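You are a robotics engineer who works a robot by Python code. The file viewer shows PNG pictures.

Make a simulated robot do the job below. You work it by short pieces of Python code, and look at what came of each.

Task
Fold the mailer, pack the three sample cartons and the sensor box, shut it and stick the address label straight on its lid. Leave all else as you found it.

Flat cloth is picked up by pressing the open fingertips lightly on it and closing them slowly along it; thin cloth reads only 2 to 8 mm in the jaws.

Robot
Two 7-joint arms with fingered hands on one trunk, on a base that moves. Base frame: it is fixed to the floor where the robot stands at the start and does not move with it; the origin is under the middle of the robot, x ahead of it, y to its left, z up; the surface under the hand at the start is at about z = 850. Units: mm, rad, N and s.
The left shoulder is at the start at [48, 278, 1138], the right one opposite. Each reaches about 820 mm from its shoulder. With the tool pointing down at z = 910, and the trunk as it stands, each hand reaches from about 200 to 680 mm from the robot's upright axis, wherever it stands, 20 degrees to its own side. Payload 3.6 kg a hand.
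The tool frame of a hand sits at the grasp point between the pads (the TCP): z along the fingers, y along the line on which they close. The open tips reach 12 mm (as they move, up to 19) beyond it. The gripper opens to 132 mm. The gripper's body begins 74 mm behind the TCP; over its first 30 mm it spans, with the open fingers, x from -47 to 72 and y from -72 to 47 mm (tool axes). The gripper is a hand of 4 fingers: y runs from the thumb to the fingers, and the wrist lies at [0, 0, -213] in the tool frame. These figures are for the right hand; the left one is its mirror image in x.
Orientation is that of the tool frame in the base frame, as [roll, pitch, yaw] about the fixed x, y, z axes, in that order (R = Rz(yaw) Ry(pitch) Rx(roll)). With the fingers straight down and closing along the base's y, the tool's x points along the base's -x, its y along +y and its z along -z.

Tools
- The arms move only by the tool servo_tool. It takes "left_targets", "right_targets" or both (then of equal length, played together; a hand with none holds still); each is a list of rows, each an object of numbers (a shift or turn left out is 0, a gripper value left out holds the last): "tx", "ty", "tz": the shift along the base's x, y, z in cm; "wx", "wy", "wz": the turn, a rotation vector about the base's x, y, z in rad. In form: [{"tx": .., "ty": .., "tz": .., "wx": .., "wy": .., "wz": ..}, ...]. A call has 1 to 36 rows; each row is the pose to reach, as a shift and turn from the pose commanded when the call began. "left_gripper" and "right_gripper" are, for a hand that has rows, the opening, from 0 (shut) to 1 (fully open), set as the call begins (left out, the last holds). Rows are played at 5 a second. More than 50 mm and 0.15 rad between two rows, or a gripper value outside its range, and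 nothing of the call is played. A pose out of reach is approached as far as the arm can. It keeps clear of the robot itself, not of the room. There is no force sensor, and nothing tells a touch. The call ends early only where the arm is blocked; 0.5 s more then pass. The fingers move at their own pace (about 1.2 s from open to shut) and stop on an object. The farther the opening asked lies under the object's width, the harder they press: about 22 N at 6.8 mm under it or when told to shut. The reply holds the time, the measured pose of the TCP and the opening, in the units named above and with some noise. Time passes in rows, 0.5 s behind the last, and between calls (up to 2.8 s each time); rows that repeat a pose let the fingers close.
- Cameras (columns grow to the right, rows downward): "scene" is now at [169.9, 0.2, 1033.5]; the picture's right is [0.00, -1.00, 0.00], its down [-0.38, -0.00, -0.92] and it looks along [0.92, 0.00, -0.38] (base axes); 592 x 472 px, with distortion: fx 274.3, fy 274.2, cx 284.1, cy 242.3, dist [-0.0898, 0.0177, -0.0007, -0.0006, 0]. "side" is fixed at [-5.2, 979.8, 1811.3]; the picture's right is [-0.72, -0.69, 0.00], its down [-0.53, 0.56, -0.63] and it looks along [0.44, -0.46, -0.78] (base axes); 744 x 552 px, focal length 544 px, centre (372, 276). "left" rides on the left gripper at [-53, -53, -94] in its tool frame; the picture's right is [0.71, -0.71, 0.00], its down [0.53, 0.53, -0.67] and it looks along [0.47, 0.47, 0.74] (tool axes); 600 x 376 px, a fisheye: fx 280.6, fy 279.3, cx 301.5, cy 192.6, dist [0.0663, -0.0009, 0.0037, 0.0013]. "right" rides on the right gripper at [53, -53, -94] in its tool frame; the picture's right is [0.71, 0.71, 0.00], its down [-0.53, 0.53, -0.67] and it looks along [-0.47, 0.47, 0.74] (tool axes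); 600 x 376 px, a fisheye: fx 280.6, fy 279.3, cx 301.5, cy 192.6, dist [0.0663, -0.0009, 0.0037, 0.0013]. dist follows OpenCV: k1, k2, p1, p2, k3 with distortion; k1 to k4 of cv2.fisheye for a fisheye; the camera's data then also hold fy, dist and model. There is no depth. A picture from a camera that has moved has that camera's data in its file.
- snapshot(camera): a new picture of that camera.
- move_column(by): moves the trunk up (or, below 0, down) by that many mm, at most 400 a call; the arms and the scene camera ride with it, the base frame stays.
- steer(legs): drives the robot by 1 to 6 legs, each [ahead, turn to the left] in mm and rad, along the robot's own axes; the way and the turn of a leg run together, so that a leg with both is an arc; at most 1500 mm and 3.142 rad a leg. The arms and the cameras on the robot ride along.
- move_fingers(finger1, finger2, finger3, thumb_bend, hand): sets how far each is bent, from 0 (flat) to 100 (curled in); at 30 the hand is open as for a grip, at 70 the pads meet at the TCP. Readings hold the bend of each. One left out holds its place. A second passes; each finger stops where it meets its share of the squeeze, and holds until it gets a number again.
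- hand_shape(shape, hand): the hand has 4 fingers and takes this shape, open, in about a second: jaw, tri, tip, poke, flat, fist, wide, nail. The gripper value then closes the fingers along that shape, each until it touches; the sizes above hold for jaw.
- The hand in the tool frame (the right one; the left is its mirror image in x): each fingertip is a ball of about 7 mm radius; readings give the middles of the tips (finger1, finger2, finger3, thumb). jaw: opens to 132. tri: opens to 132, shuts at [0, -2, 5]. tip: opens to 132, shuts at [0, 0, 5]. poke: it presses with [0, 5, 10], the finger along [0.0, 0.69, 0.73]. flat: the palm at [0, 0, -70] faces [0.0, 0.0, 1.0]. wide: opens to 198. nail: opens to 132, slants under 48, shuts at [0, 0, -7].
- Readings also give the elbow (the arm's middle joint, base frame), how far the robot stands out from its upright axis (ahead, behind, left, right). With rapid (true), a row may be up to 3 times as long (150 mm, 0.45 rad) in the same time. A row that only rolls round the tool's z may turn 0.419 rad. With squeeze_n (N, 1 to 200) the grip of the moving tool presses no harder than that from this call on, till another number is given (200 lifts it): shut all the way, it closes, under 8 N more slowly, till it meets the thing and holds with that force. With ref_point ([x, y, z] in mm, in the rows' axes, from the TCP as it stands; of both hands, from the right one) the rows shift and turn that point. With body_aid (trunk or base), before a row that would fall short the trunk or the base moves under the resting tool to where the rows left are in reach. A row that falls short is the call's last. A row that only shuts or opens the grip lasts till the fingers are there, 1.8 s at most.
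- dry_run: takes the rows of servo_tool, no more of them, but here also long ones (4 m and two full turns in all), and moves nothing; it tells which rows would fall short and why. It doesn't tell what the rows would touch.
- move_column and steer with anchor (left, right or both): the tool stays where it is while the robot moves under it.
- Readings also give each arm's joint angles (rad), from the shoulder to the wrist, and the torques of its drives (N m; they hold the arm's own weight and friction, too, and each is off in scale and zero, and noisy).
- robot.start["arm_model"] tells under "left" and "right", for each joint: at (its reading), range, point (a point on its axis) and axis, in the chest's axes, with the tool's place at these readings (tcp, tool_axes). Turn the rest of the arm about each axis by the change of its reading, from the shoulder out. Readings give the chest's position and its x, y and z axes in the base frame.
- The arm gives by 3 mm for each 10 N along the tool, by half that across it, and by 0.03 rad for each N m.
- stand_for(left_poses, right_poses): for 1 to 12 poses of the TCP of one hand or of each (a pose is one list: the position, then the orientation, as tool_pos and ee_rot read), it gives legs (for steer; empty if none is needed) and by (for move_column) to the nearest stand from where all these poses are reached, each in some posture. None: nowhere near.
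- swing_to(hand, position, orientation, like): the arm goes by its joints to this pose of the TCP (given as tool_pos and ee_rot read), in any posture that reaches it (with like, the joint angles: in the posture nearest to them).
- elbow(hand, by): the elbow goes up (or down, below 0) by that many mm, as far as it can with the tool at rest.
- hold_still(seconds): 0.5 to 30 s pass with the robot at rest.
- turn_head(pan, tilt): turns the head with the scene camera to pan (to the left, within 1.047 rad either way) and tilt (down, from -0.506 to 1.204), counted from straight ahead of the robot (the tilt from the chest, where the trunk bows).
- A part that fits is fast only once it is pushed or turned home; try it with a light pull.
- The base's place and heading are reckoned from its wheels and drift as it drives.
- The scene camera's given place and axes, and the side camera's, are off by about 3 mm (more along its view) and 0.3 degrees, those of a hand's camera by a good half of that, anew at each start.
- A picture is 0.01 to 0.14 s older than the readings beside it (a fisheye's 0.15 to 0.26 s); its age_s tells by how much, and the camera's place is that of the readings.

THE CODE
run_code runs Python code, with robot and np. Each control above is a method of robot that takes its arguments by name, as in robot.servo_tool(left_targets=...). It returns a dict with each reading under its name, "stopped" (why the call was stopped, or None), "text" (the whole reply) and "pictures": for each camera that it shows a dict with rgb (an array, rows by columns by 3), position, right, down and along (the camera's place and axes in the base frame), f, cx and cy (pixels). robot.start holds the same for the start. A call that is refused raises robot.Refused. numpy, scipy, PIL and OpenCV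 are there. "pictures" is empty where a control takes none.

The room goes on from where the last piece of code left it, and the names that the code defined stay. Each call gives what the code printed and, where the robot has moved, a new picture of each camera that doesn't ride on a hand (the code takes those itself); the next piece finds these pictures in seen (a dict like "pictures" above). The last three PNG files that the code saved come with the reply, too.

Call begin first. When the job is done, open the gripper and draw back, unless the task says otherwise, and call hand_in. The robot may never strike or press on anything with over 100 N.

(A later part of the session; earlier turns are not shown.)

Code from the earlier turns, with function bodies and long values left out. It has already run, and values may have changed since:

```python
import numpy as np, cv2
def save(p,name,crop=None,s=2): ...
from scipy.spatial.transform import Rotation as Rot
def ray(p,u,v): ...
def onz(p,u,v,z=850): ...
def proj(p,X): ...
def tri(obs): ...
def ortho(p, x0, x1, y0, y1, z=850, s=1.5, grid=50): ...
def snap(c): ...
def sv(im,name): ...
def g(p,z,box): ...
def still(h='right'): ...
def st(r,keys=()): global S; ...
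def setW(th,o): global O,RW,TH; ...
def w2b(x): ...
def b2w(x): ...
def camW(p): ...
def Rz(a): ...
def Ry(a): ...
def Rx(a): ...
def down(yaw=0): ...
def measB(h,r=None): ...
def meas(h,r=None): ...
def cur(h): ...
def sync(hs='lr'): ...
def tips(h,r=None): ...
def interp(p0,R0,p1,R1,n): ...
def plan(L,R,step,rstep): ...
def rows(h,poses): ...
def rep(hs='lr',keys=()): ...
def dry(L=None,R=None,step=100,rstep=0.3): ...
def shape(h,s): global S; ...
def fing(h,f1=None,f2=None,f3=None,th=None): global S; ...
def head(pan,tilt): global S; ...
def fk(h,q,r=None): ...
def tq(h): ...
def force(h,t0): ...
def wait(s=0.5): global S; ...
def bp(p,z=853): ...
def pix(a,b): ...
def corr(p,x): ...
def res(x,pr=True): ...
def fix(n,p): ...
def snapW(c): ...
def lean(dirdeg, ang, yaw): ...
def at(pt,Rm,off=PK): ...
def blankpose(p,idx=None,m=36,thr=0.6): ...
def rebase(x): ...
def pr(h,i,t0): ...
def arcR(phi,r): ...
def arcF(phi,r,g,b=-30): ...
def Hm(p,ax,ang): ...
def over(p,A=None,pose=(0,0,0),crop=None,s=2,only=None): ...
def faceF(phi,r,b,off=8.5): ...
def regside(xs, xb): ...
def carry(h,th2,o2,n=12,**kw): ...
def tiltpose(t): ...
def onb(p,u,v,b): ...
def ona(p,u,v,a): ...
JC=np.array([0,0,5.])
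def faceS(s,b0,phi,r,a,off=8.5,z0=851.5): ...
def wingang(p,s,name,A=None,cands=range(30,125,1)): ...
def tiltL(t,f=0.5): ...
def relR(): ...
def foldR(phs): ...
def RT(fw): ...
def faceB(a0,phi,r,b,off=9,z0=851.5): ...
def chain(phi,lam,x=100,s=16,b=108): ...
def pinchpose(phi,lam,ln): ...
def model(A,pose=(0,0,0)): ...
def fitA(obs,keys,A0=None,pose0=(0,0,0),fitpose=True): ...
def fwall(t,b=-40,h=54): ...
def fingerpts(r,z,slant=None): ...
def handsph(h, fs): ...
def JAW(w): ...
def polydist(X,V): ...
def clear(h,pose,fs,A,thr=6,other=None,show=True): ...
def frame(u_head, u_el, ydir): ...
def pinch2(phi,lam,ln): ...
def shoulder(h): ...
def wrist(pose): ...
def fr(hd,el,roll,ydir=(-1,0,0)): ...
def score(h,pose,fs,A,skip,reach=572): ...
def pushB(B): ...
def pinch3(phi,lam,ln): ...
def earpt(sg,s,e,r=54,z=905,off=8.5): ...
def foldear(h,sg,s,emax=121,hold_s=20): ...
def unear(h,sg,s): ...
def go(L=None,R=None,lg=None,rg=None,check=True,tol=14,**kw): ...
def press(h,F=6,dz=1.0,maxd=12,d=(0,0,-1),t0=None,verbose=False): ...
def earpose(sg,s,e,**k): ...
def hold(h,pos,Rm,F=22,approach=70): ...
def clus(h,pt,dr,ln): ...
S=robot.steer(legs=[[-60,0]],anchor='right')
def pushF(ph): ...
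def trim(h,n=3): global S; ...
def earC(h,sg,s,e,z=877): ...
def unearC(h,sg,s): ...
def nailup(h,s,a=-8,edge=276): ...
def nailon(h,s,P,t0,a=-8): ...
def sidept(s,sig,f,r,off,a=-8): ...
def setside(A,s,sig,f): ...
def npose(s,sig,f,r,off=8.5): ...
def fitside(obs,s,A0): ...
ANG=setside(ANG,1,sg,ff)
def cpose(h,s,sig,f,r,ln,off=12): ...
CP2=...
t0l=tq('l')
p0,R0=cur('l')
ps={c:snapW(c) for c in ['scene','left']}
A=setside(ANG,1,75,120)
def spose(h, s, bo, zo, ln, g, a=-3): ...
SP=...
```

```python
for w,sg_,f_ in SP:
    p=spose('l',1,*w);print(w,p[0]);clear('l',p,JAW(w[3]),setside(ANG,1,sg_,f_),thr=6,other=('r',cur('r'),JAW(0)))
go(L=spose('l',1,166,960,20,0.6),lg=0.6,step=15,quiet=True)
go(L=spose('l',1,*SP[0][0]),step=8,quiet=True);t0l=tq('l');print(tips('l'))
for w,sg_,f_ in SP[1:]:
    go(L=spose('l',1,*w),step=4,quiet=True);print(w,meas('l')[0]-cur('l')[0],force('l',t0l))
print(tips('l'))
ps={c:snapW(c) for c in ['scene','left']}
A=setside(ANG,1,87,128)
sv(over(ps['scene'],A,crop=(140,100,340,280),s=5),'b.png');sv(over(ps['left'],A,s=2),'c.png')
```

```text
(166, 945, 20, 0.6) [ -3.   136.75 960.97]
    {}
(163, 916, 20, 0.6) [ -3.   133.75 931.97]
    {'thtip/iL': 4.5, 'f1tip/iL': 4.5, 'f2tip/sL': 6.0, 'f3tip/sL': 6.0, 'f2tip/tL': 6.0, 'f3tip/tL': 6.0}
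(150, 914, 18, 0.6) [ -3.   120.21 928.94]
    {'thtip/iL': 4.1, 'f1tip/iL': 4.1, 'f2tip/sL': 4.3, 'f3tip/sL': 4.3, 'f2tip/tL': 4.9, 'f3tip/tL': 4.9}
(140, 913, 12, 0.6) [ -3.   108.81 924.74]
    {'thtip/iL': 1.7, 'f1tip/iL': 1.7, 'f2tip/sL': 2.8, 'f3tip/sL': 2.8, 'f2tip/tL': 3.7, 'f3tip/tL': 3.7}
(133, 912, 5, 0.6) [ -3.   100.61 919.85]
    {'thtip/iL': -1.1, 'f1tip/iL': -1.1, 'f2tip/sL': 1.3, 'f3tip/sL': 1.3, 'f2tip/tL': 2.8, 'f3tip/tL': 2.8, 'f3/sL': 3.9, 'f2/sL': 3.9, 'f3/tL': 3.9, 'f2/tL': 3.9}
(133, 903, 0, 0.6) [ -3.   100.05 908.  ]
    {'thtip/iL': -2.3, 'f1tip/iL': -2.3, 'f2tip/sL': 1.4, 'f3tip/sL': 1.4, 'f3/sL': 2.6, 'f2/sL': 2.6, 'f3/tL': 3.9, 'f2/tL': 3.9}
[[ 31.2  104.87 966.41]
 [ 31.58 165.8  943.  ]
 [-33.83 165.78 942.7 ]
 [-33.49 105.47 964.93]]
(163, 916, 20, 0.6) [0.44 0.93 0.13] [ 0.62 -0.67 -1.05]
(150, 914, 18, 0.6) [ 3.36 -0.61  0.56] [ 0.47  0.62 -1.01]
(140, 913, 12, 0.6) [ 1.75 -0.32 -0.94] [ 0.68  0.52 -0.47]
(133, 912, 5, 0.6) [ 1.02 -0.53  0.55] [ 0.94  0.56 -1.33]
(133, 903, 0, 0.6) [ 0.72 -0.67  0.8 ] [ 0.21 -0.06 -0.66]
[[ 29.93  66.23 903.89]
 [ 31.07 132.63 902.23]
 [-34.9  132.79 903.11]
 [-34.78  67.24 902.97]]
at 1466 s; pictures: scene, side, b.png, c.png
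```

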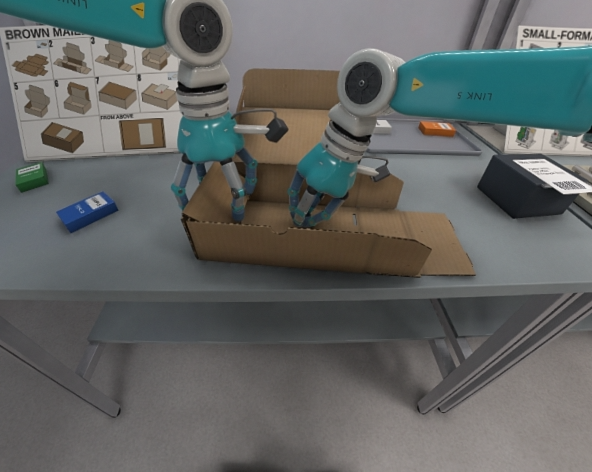

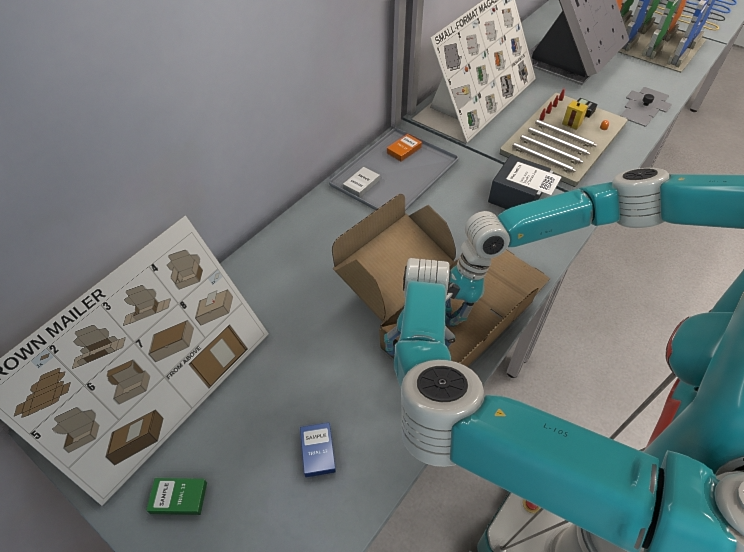

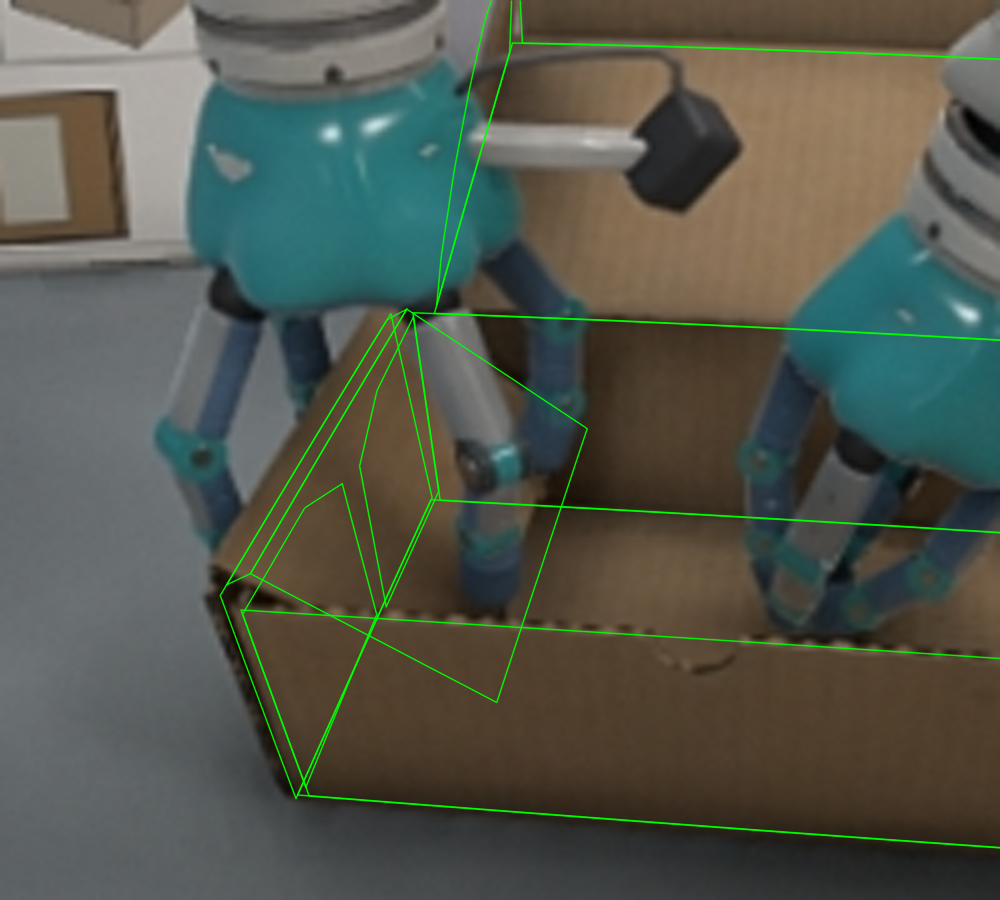

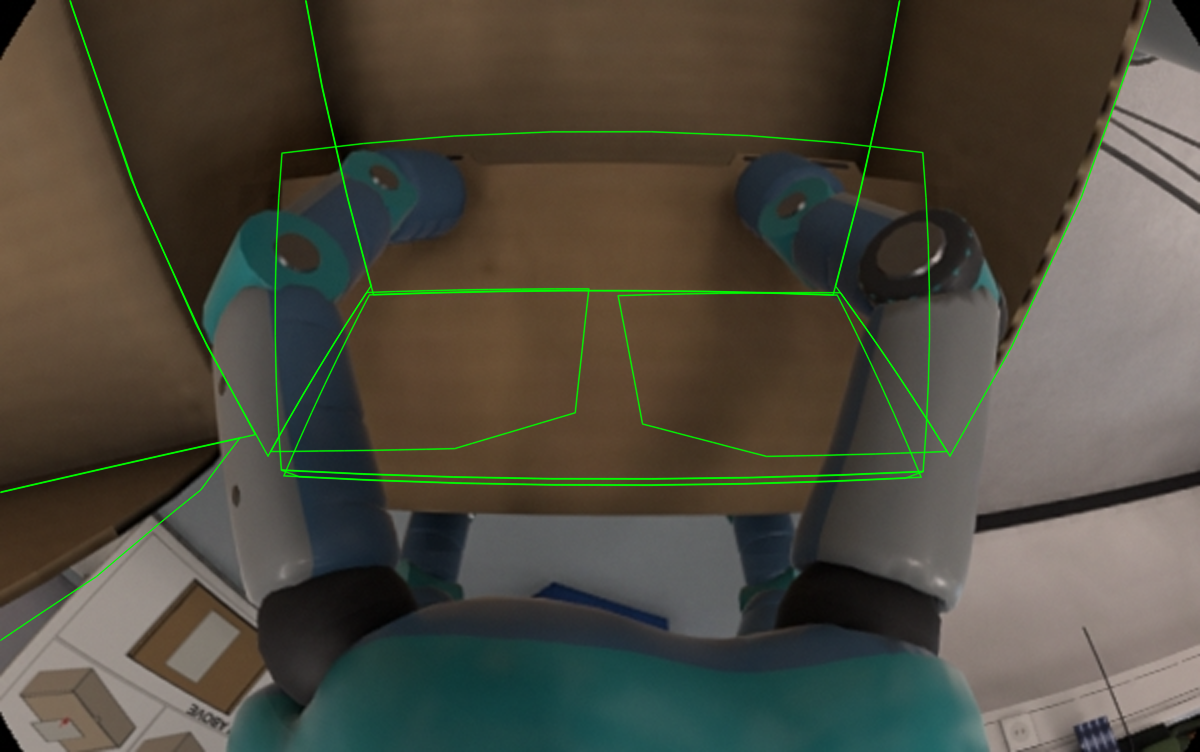

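```python
Rv=spose('l',1,133,903,0,0.6)[1]
def vp(b,z,Rm=None,a=-3): return at([a,b,z],Rv if Rm is None else Rm,JC)
go(L=vp(109,901),step=3,quiet=True)
go(L=vp(111,899),lg=0.45,step=3,quiet=True,squeeze_n=12);print(force('l',t0l),tips('l')[:,1])
go(L=vp(116,891),step=3,quiet=True);print(force('l',t0l))
go(L=vp(117,888),lg=0.3,step=3,quiet=True);print(force('l',t0l),tips('l')[:,1])
go(L=vp(117,880),step=3,quiet=True);print(force('l',t0l))
ps={c:snapW(c) for c in ['scene','left']}
A=setside(ANG,1,88,165)
sv(over(ps['scene'],A,crop=(140,100,340,280),s=5),'b.png');sv(over(ps['left'],A,s=2),'c.png')
```

```text
[ 0.91 -0.3  -0.2 ] [ 91.67 128.94 128.66  91.68]
[ 0.36 -2.31  1.61]
[ 0.18 -2.82  1.  ] [ 92.8  132.13 132.38  92.93]
[ 0.1  -0.49  8.27]
at 1471 s; pictures: scene, side, b.png, c.png
```

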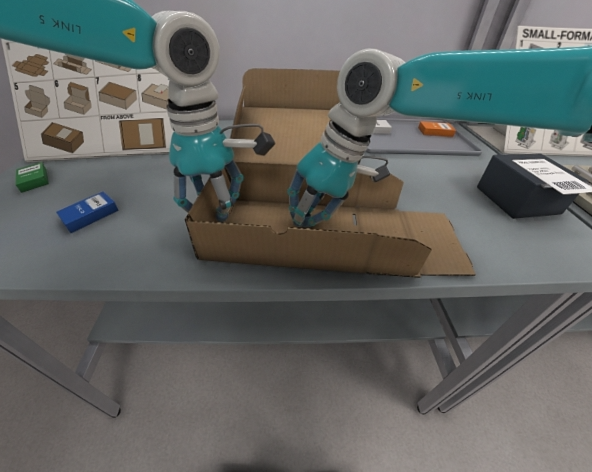

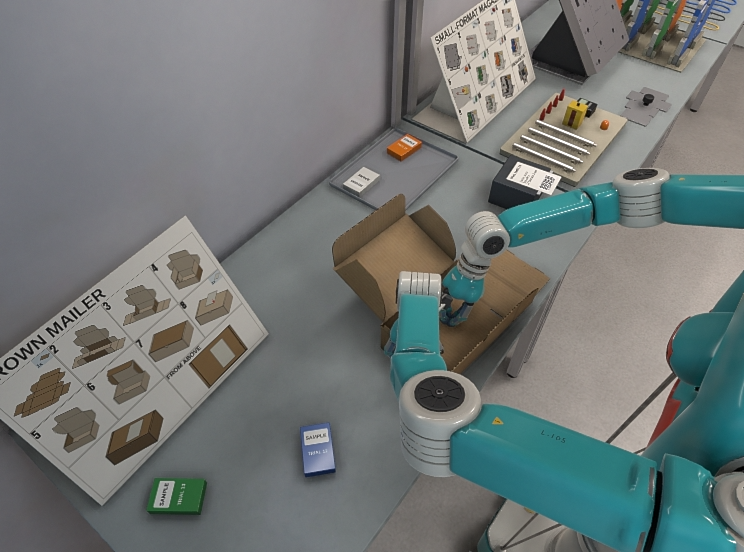

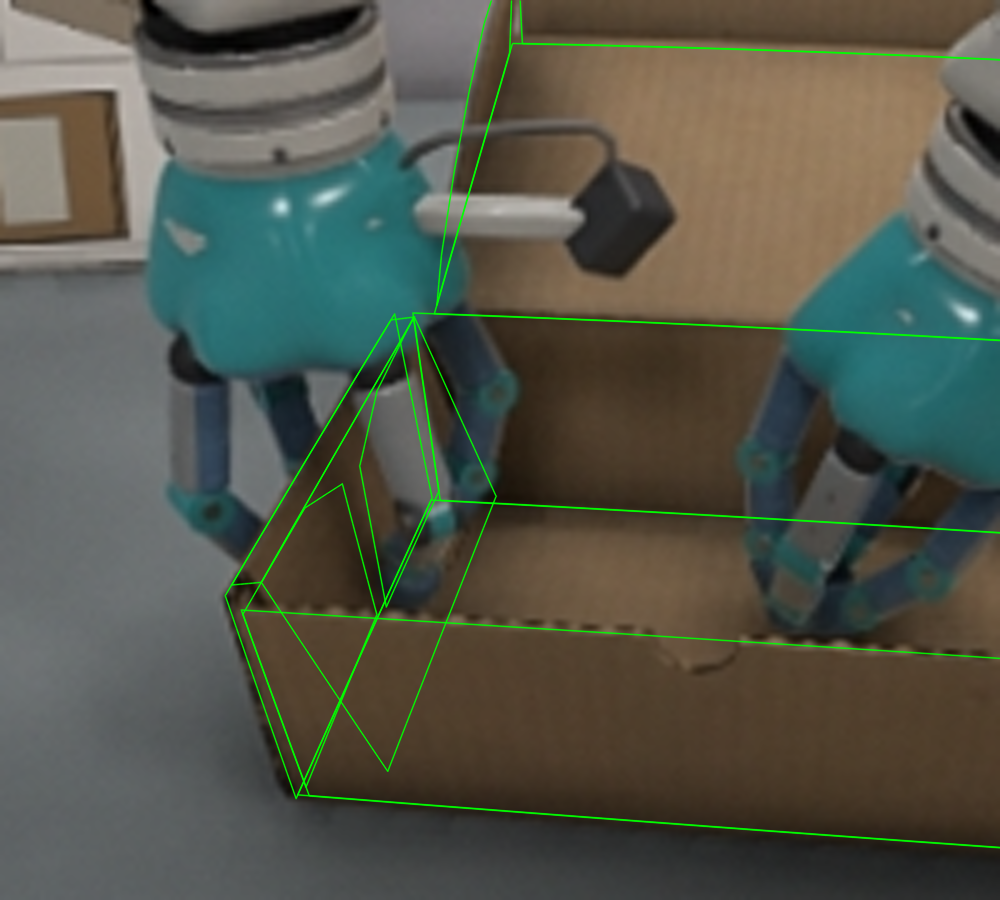

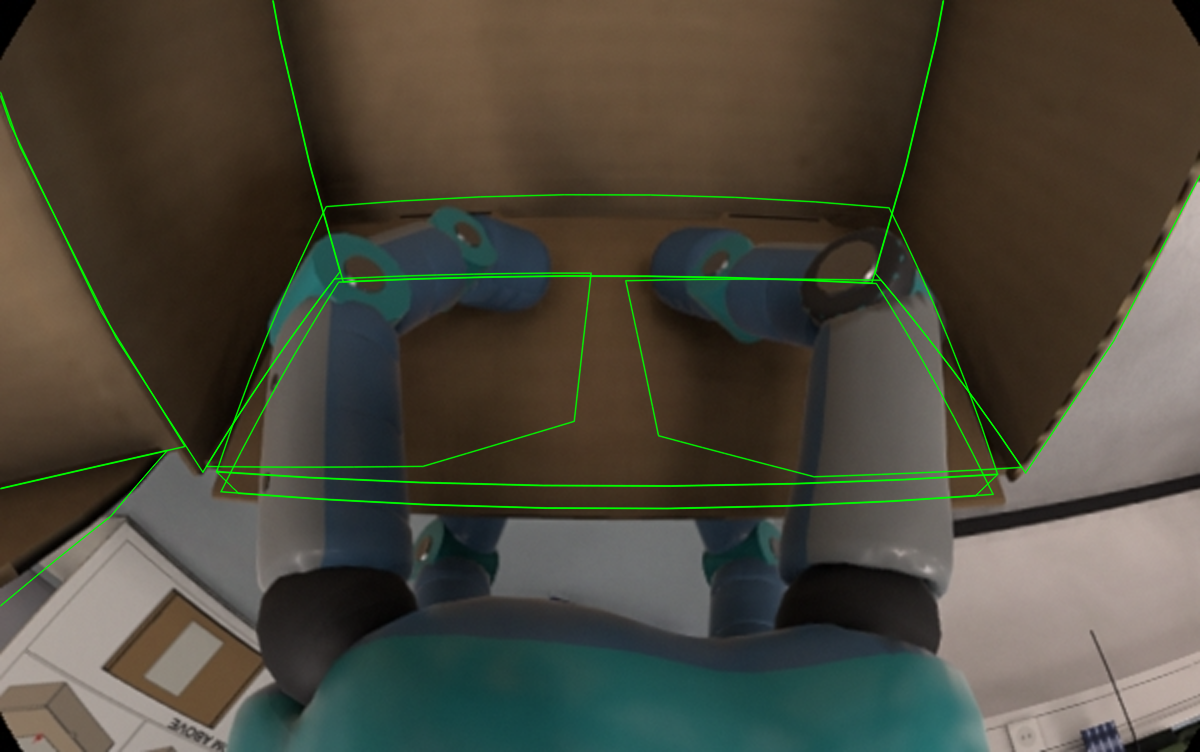

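```python
go(L=vp(117,879),lg=0.16,quiet=True,hold=3,squeeze_n=200);print(force('l',t0l),tips('l'),S['left_gripper_opening'] if 'left_gripper_opening' in S else [k for k in S if 'left' in k])
go(L=vp(117,879),lg=0,quiet=True,hold=5);print(force('l',t0l),tips('l'))
ps={c:snapW(c) for c in ['scene','left','right']}
A=setside(ANG,1,90,180)
sv(over(ps['scene'],A,crop=(140,100,340,280),s=5),'b.png');save(ps['left'],'c.png',s=2);save(ps['right'],'a.png',s=2)
```

```text
[1.7  3.86 3.55] [[ 14.21 104.81 882.6 ]
 [  9.01 128.2  885.87]
 [ -8.45 127.98 885.6 ]
 [-13.09 106.2  884.2 ]] ['left_tool_pos', 'left_ee_rot', 'left_grip_width', 'left_shape', 'left_bend', 'left_fingertips', 'left_joint angles', 'left_joint torques', 'left_elbow', "left joints allow a turn about the tool's z of", 'trunk travel left (down, up)']
[1.46 3.89 3.58] [[ 13.21 106.32 883.6 ]
 [  9.01 128.3  885.77]
 [ -8.45 128.08 885.5 ]
 [-13.09 106.3  884.1 ]]
at 1474 s; pictures: scene, side, b.png, c.png, a.png
```

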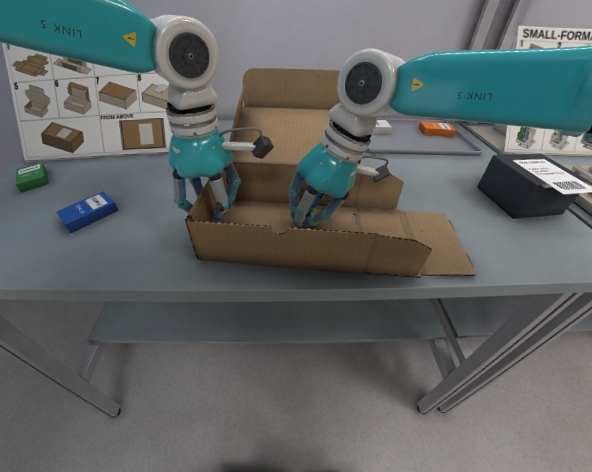

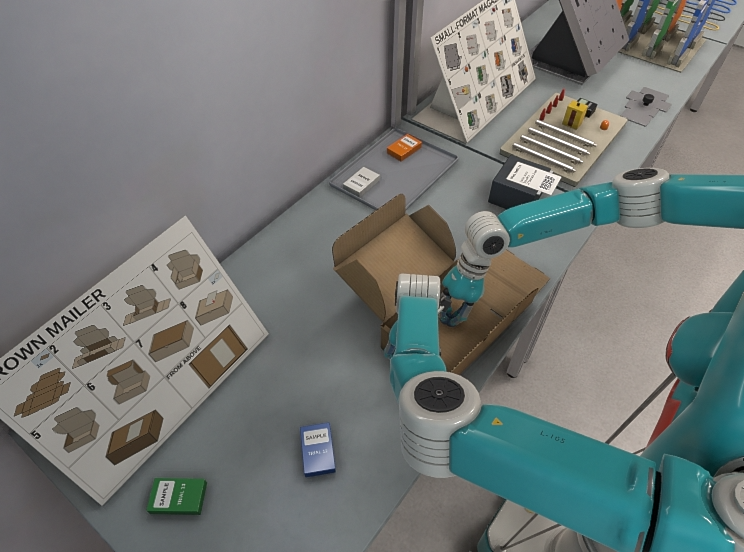

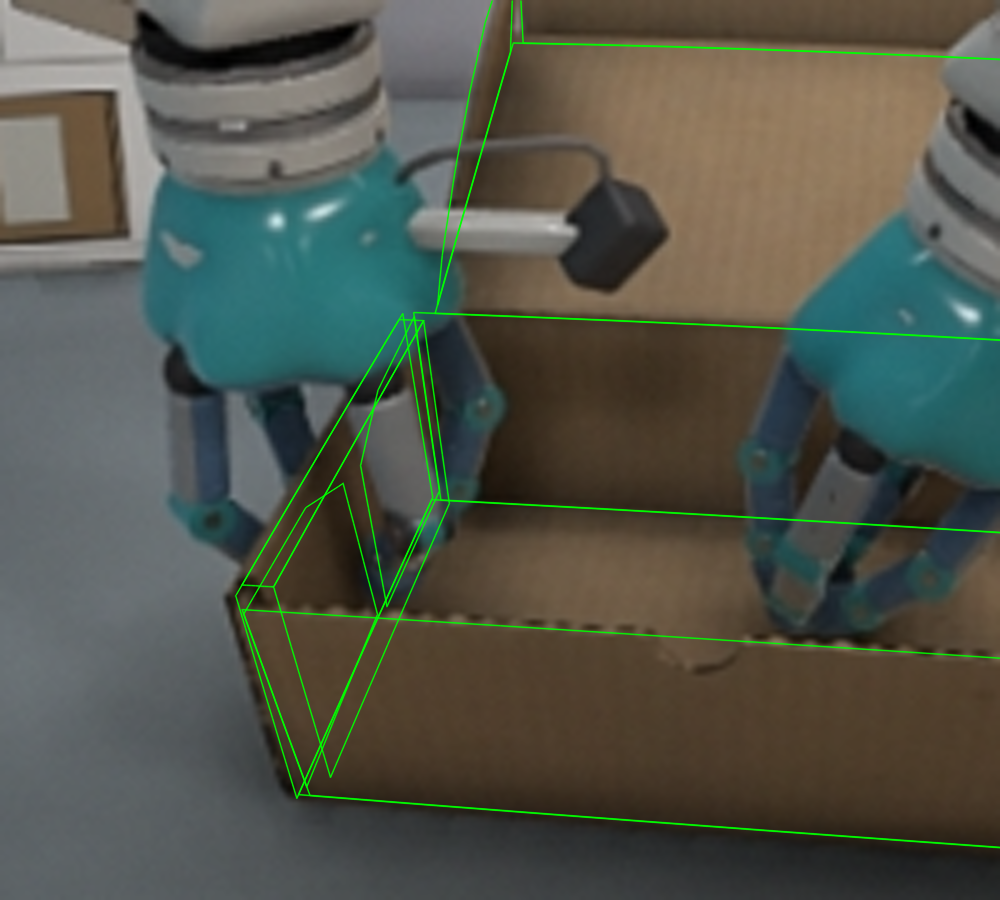

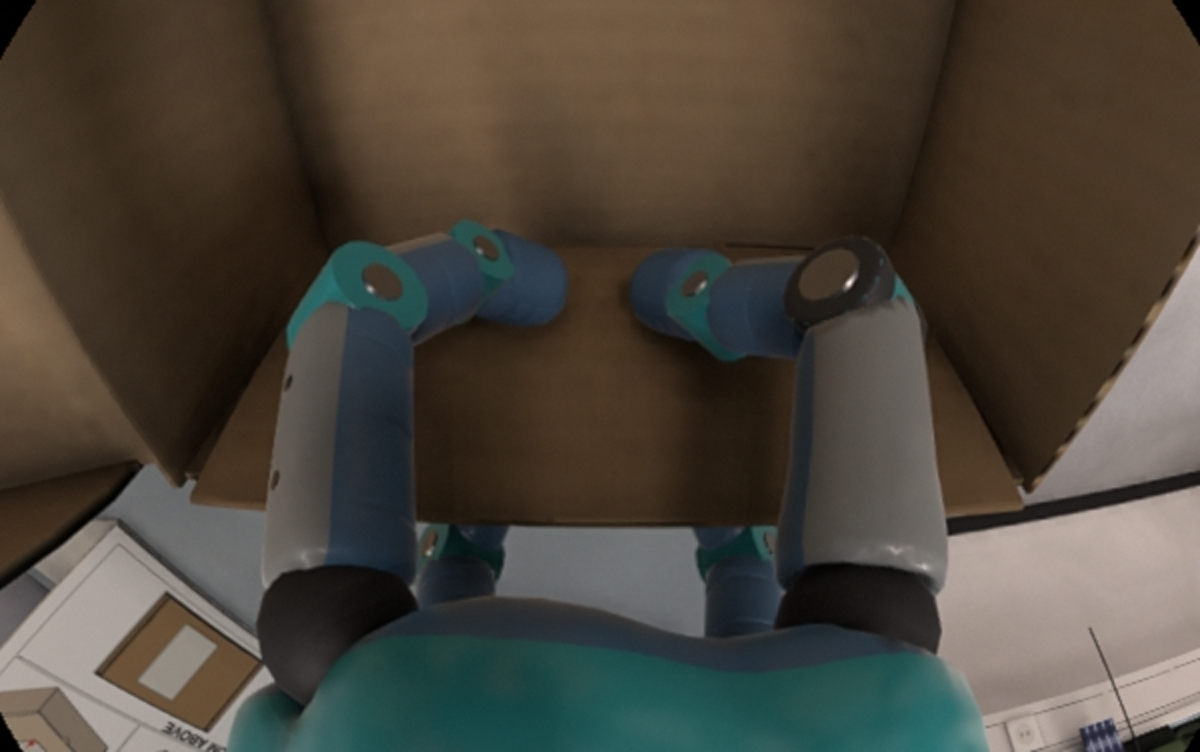

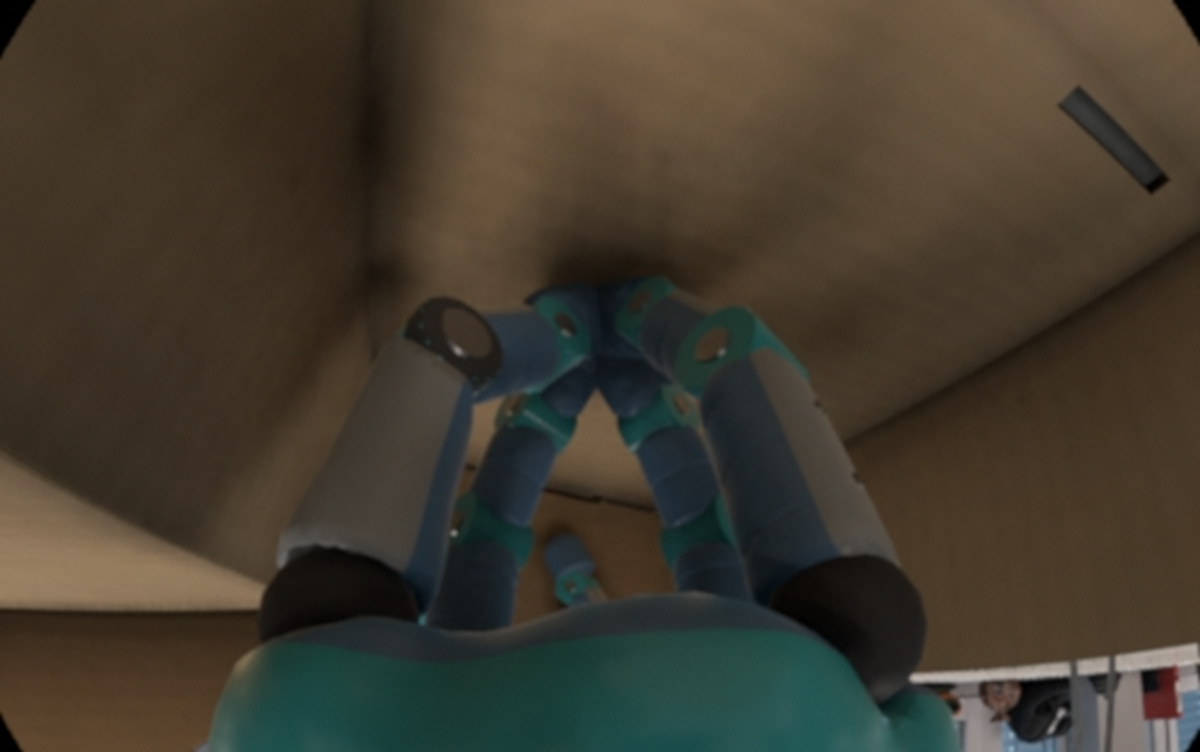

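```python
wait(12)
go(L=vp(117,879),lg=0.55,quiet=True,hold=4)
ps={c:snapW(c) for c in ['scene','left','right']}
A=setside(ANG,1,90,180)
sv(over(ps['scene'],A,crop=(140,100,340,280),s=5),'b.png');save(ps['left'],'c.png',s=2);save(ps['right'],'a.png',crop=(200,180,400,330),s=5)
```

```text
at 1488 s; pictures: scene, side, b.png, c.png, a.png
```

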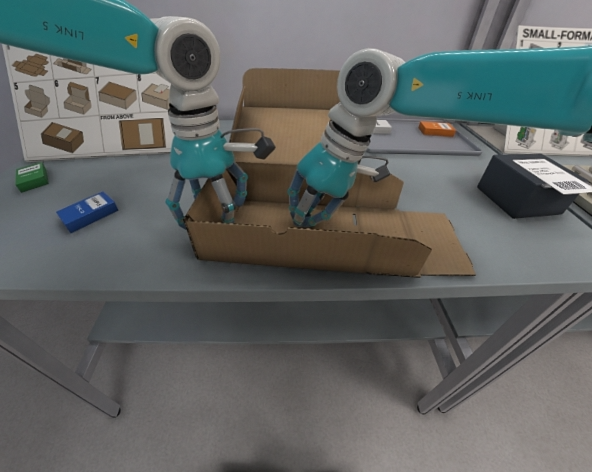

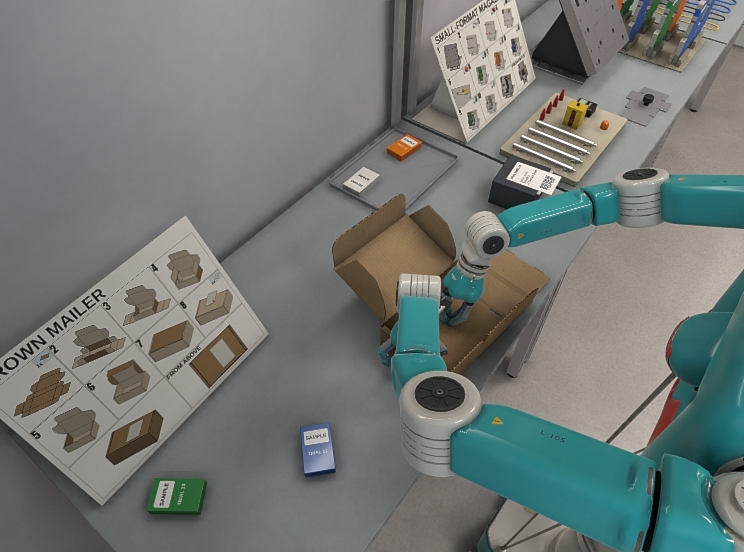

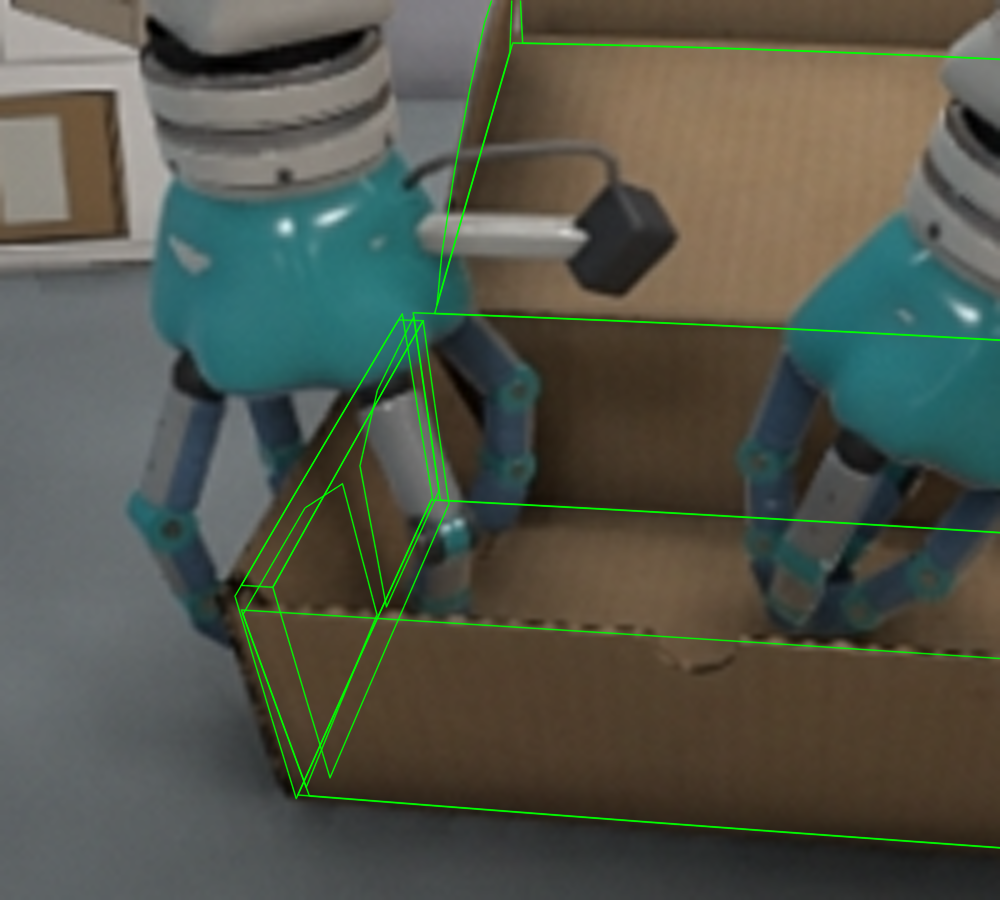

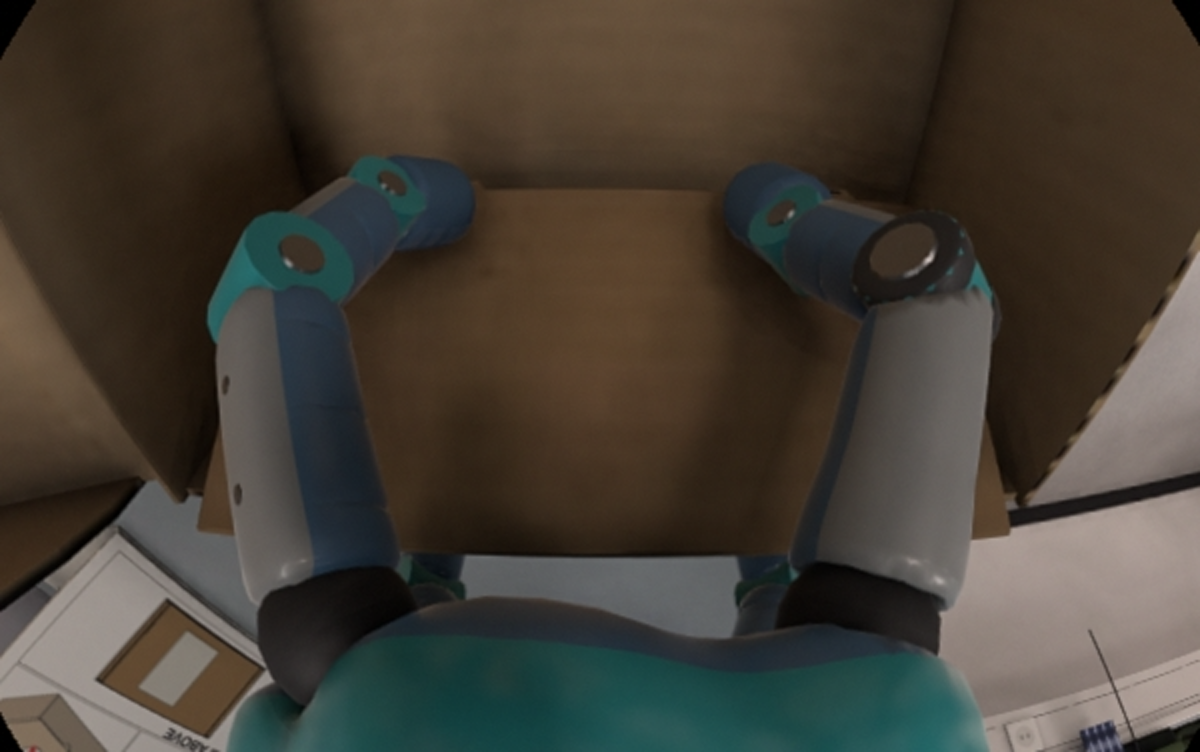

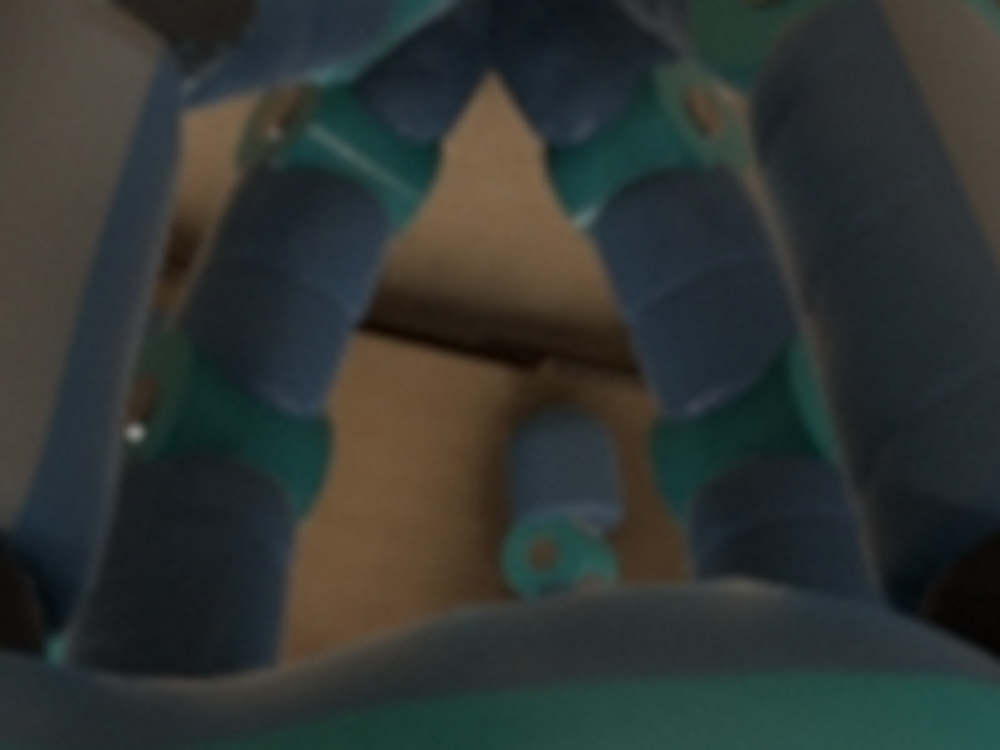

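```python
go(L=vp(117,879),lg=0,quiet=True,hold=5);print(tips('l'))
pR,RR=cur('r');HOLDR=(pR.copy(),RR.copy())
go(R=[(pR+[0,0,14],RR),(pR+[-5,-20,60],RR)],step=10,quiet=True)
go(R=(cur('r')[0]+[0,0,10],lean(90,25,45)),rg=1,quiet=True,hold=3)
ps={c:snapW(c) for c in ['scene','left','right']}
A=setside(ANG,1,90,180)
save(ps['scene'],'b.png',crop=(170,180,240,270),s=12);save(ps['right'],'a.png',s=2);sv(over(ps['right'],A,s=2),'c.png')
```

```text
[[ 27.66  87.33 879.52]
 [ 14.33 131.44 879.59]
 [-16.63 130.   878.44]
 [-31.59  85.3  879.92]]
at 1493 s; pictures: scene, side, b.png, a.png, c.png
```

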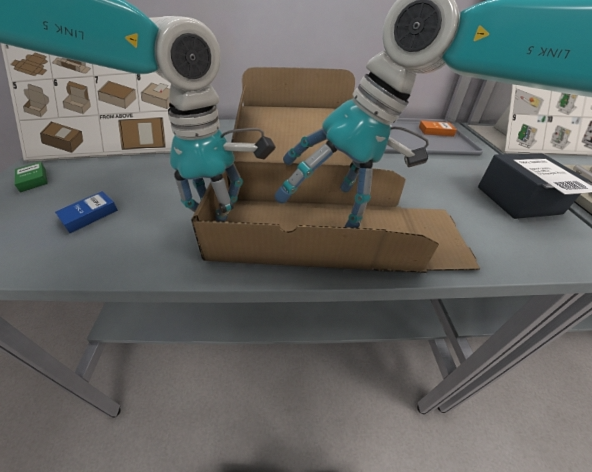

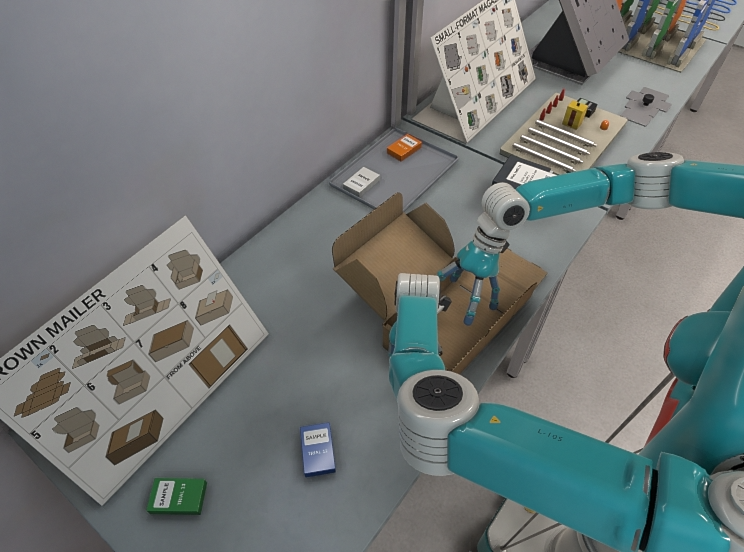

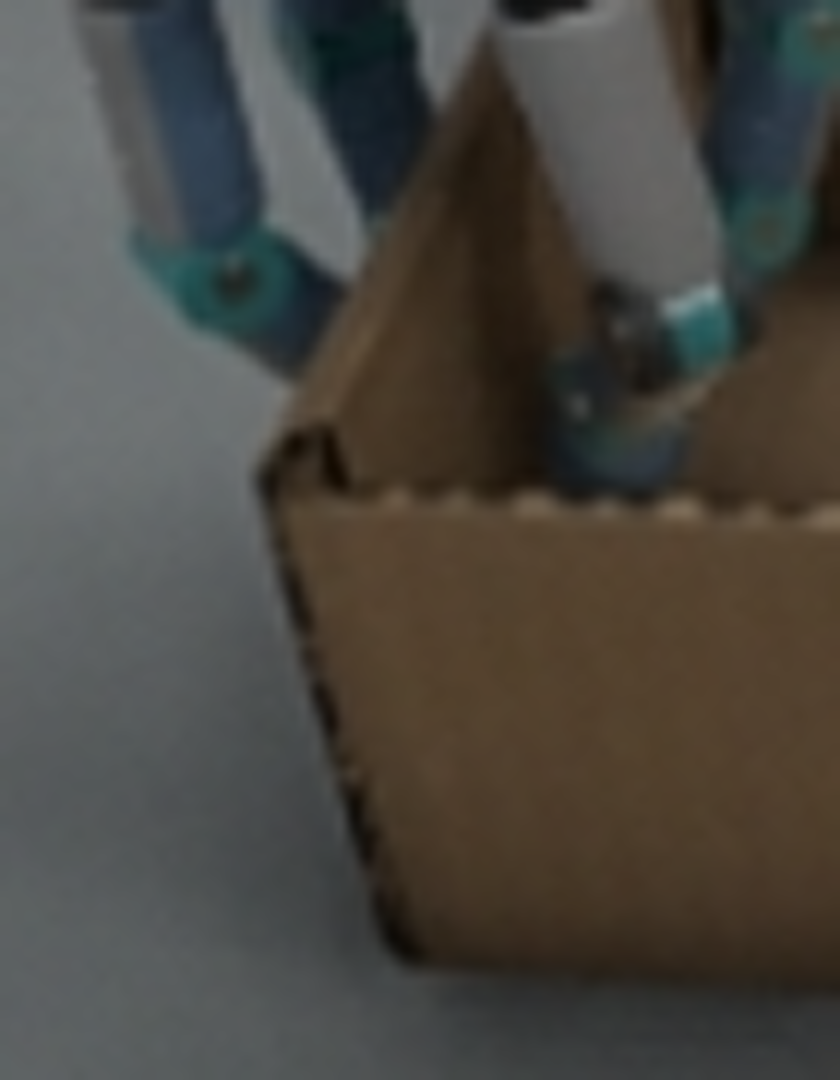

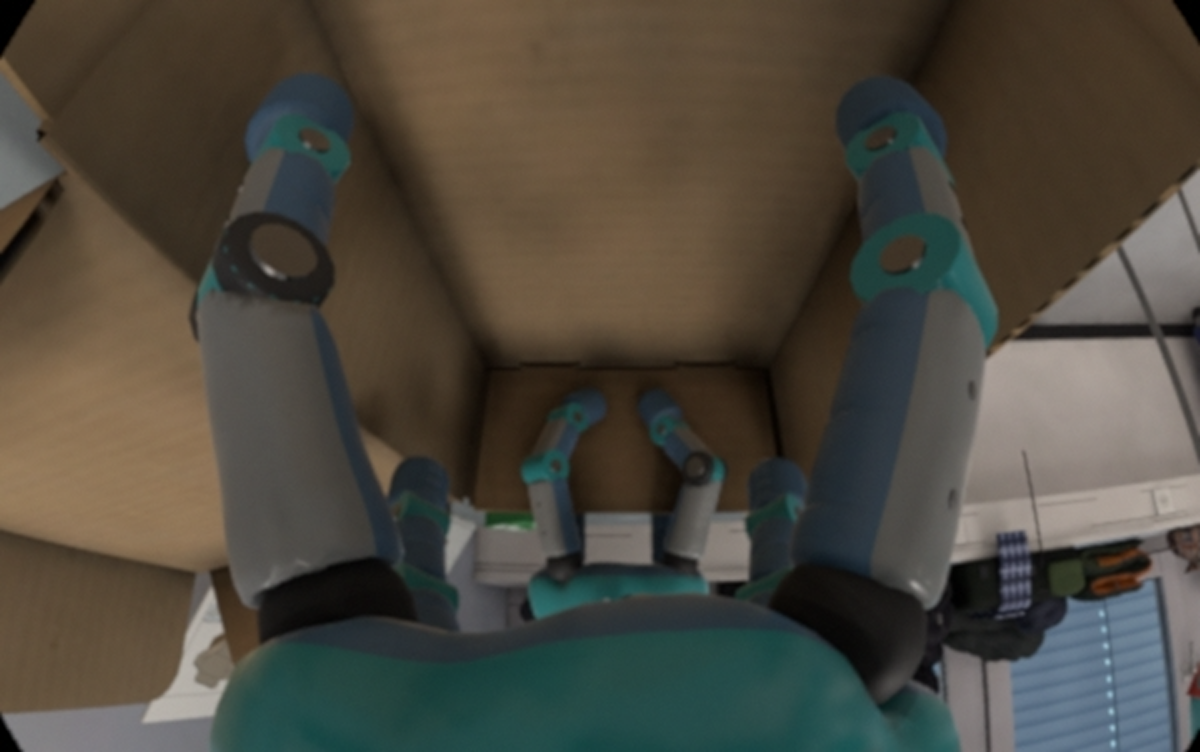

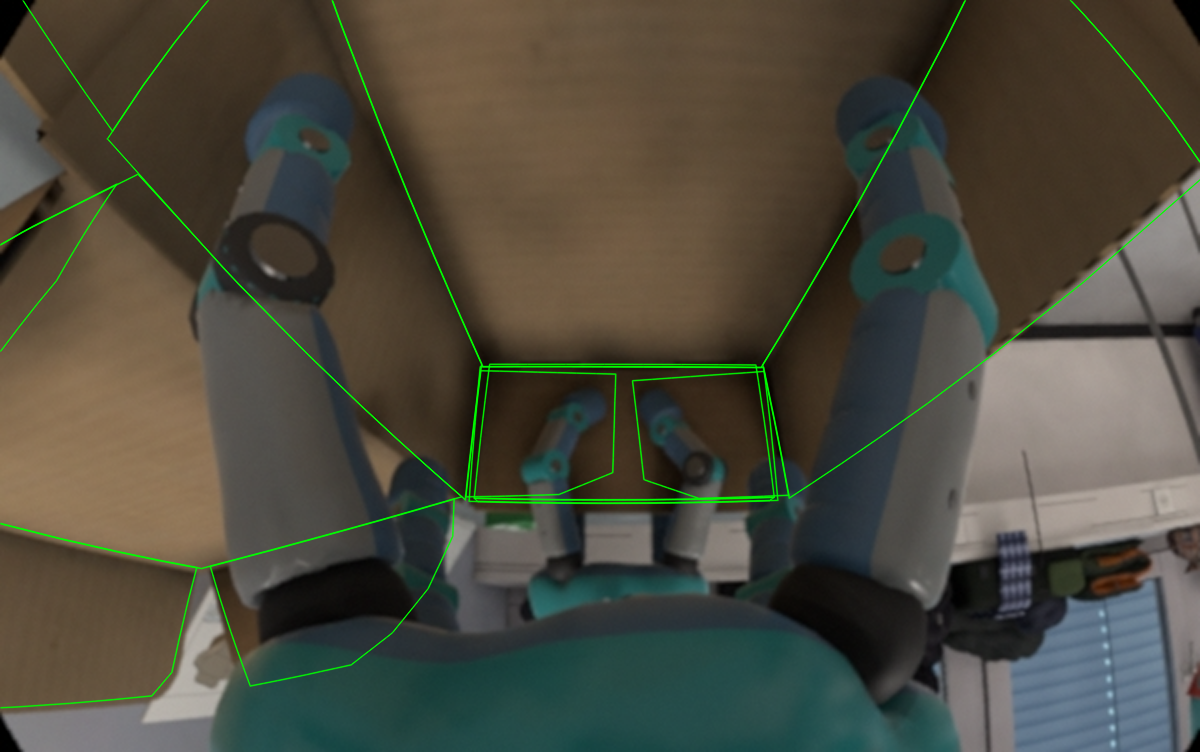

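```python
print(tips('l'),meas('l')[0],force('l',t0l))
go(R=(cur('r')[0],HOLDR[1]),rg=0,quiet=True,hold=3)
p=at([16,-32,864],HOLDR[1],JC)
go(R=[(p[0]+[0,0,30],p[1]),(p[0]+[0,0,8],p[1])],step=10,quiet=True)
press('r',24,dz=2,maxd=26)
print(tips('l'),force('l',t0l))
Rt=Rot.from_rotvec([0,-np.radians(17),0]).as_matrix()@Rv;print(Rt[:,2])
dry(L=[vp(113,879,Rt,a=15),vp(113,862,Rt,a=15)])
ps={c:snapW(c) for c in ['scene','left']}
sv(over(ps['scene'],A,pose=(0,-6,0),crop=(140,100,500,300),s=3),'b.png')
```

```text
[[ 13.13 102.51 882.18]
 [  4.4  120.67 881.19]
 [ -3.94 120.09 881.21]
 [-16.   100.76 880.64]] [ -0.12 116.7  883.2 ] [ 0.51  0.17 -1.47]
press r at [ 16.   -33.71 854.7 ] meas [ 15.68 -32.08 866.3 ] F [-2.96 -7.19 24.04]
[[ 13.35 103.88 882.02]
 [  4.71 121.27 881.43]
 [ -3.   121.05 881.2 ]
 [-13.59 103.36 882.61]] [ 3.99  1.84 -5.38]
[ 0.29  0.   -0.96]
every row is in reach
left fingertips at the last pose, as now bent (base frame): [[333.0, 516.0, 870.0], [324.0, 533.0, 866.0], [317.0, 533.0, 864.0], [306.0, 515.0, 861.0]]
at 1505 s; pictures: scene, side, b.png
```

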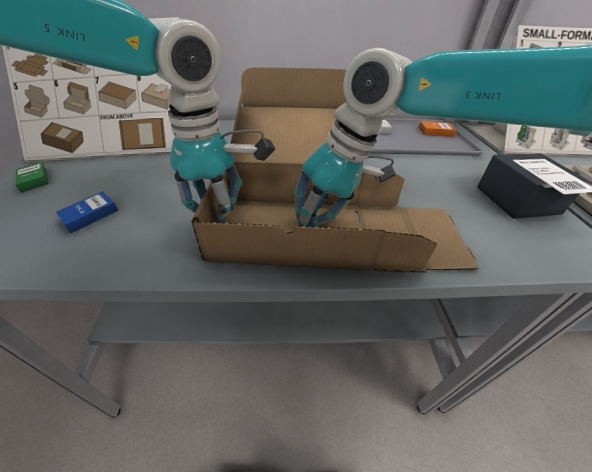

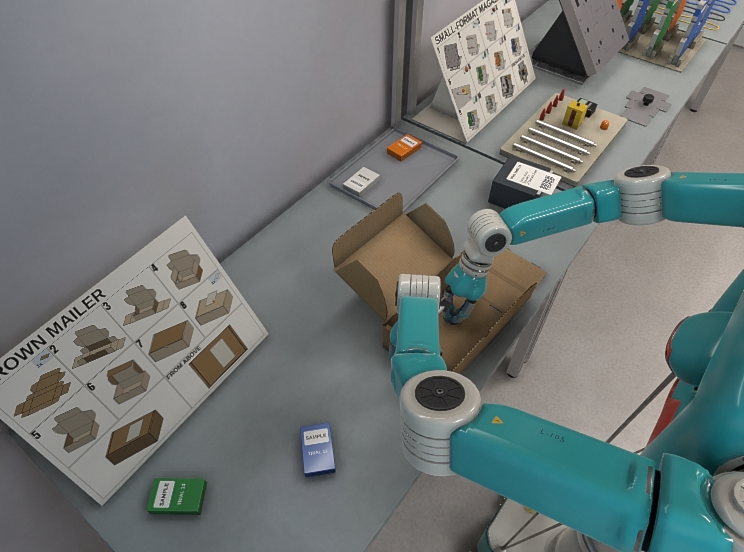

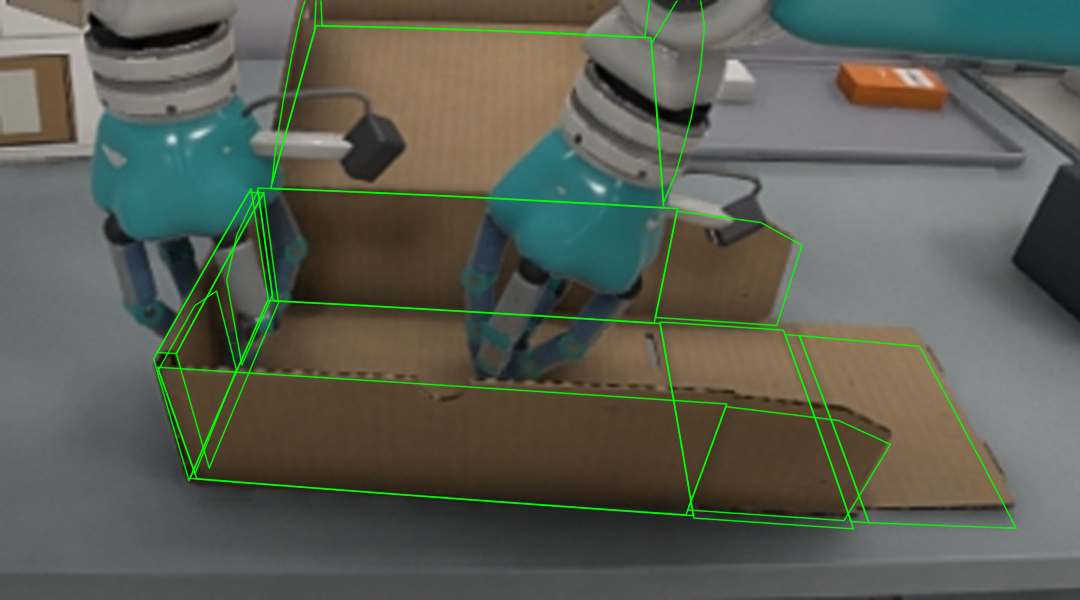

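```python
c3=lambda u,v,x0=140,y0=100,s=3:((u+0.5)/s-0.5+x0,(v+0.5)/s-0.5+y0)
p=ps['scene']
A=setside(ANG,1,90,180)
x=fitA([(p,'iR',1,c3(1015,506)),(p,'iR',2,c3(914,329)),(p,'base',0,c3(276,303)),(p,'F',0,c3(199,485)),(p,'eFR',3,c3(890,430))],[],A)
sv(over(p,A,pose=x[:3],crop=(140,60,500,300),s=3),'b.png');sv(over(ps['left'],A,pose=x[:3]),'a.png')
```

```text
fit [  2.59 -12.21   2.58] res [  2.1  -0.2   0.4   0.8 -22.9  60.2   5.1  -0.4 -11.6  -8.3]
at 1505 s; pictures: b.png, a.png
```

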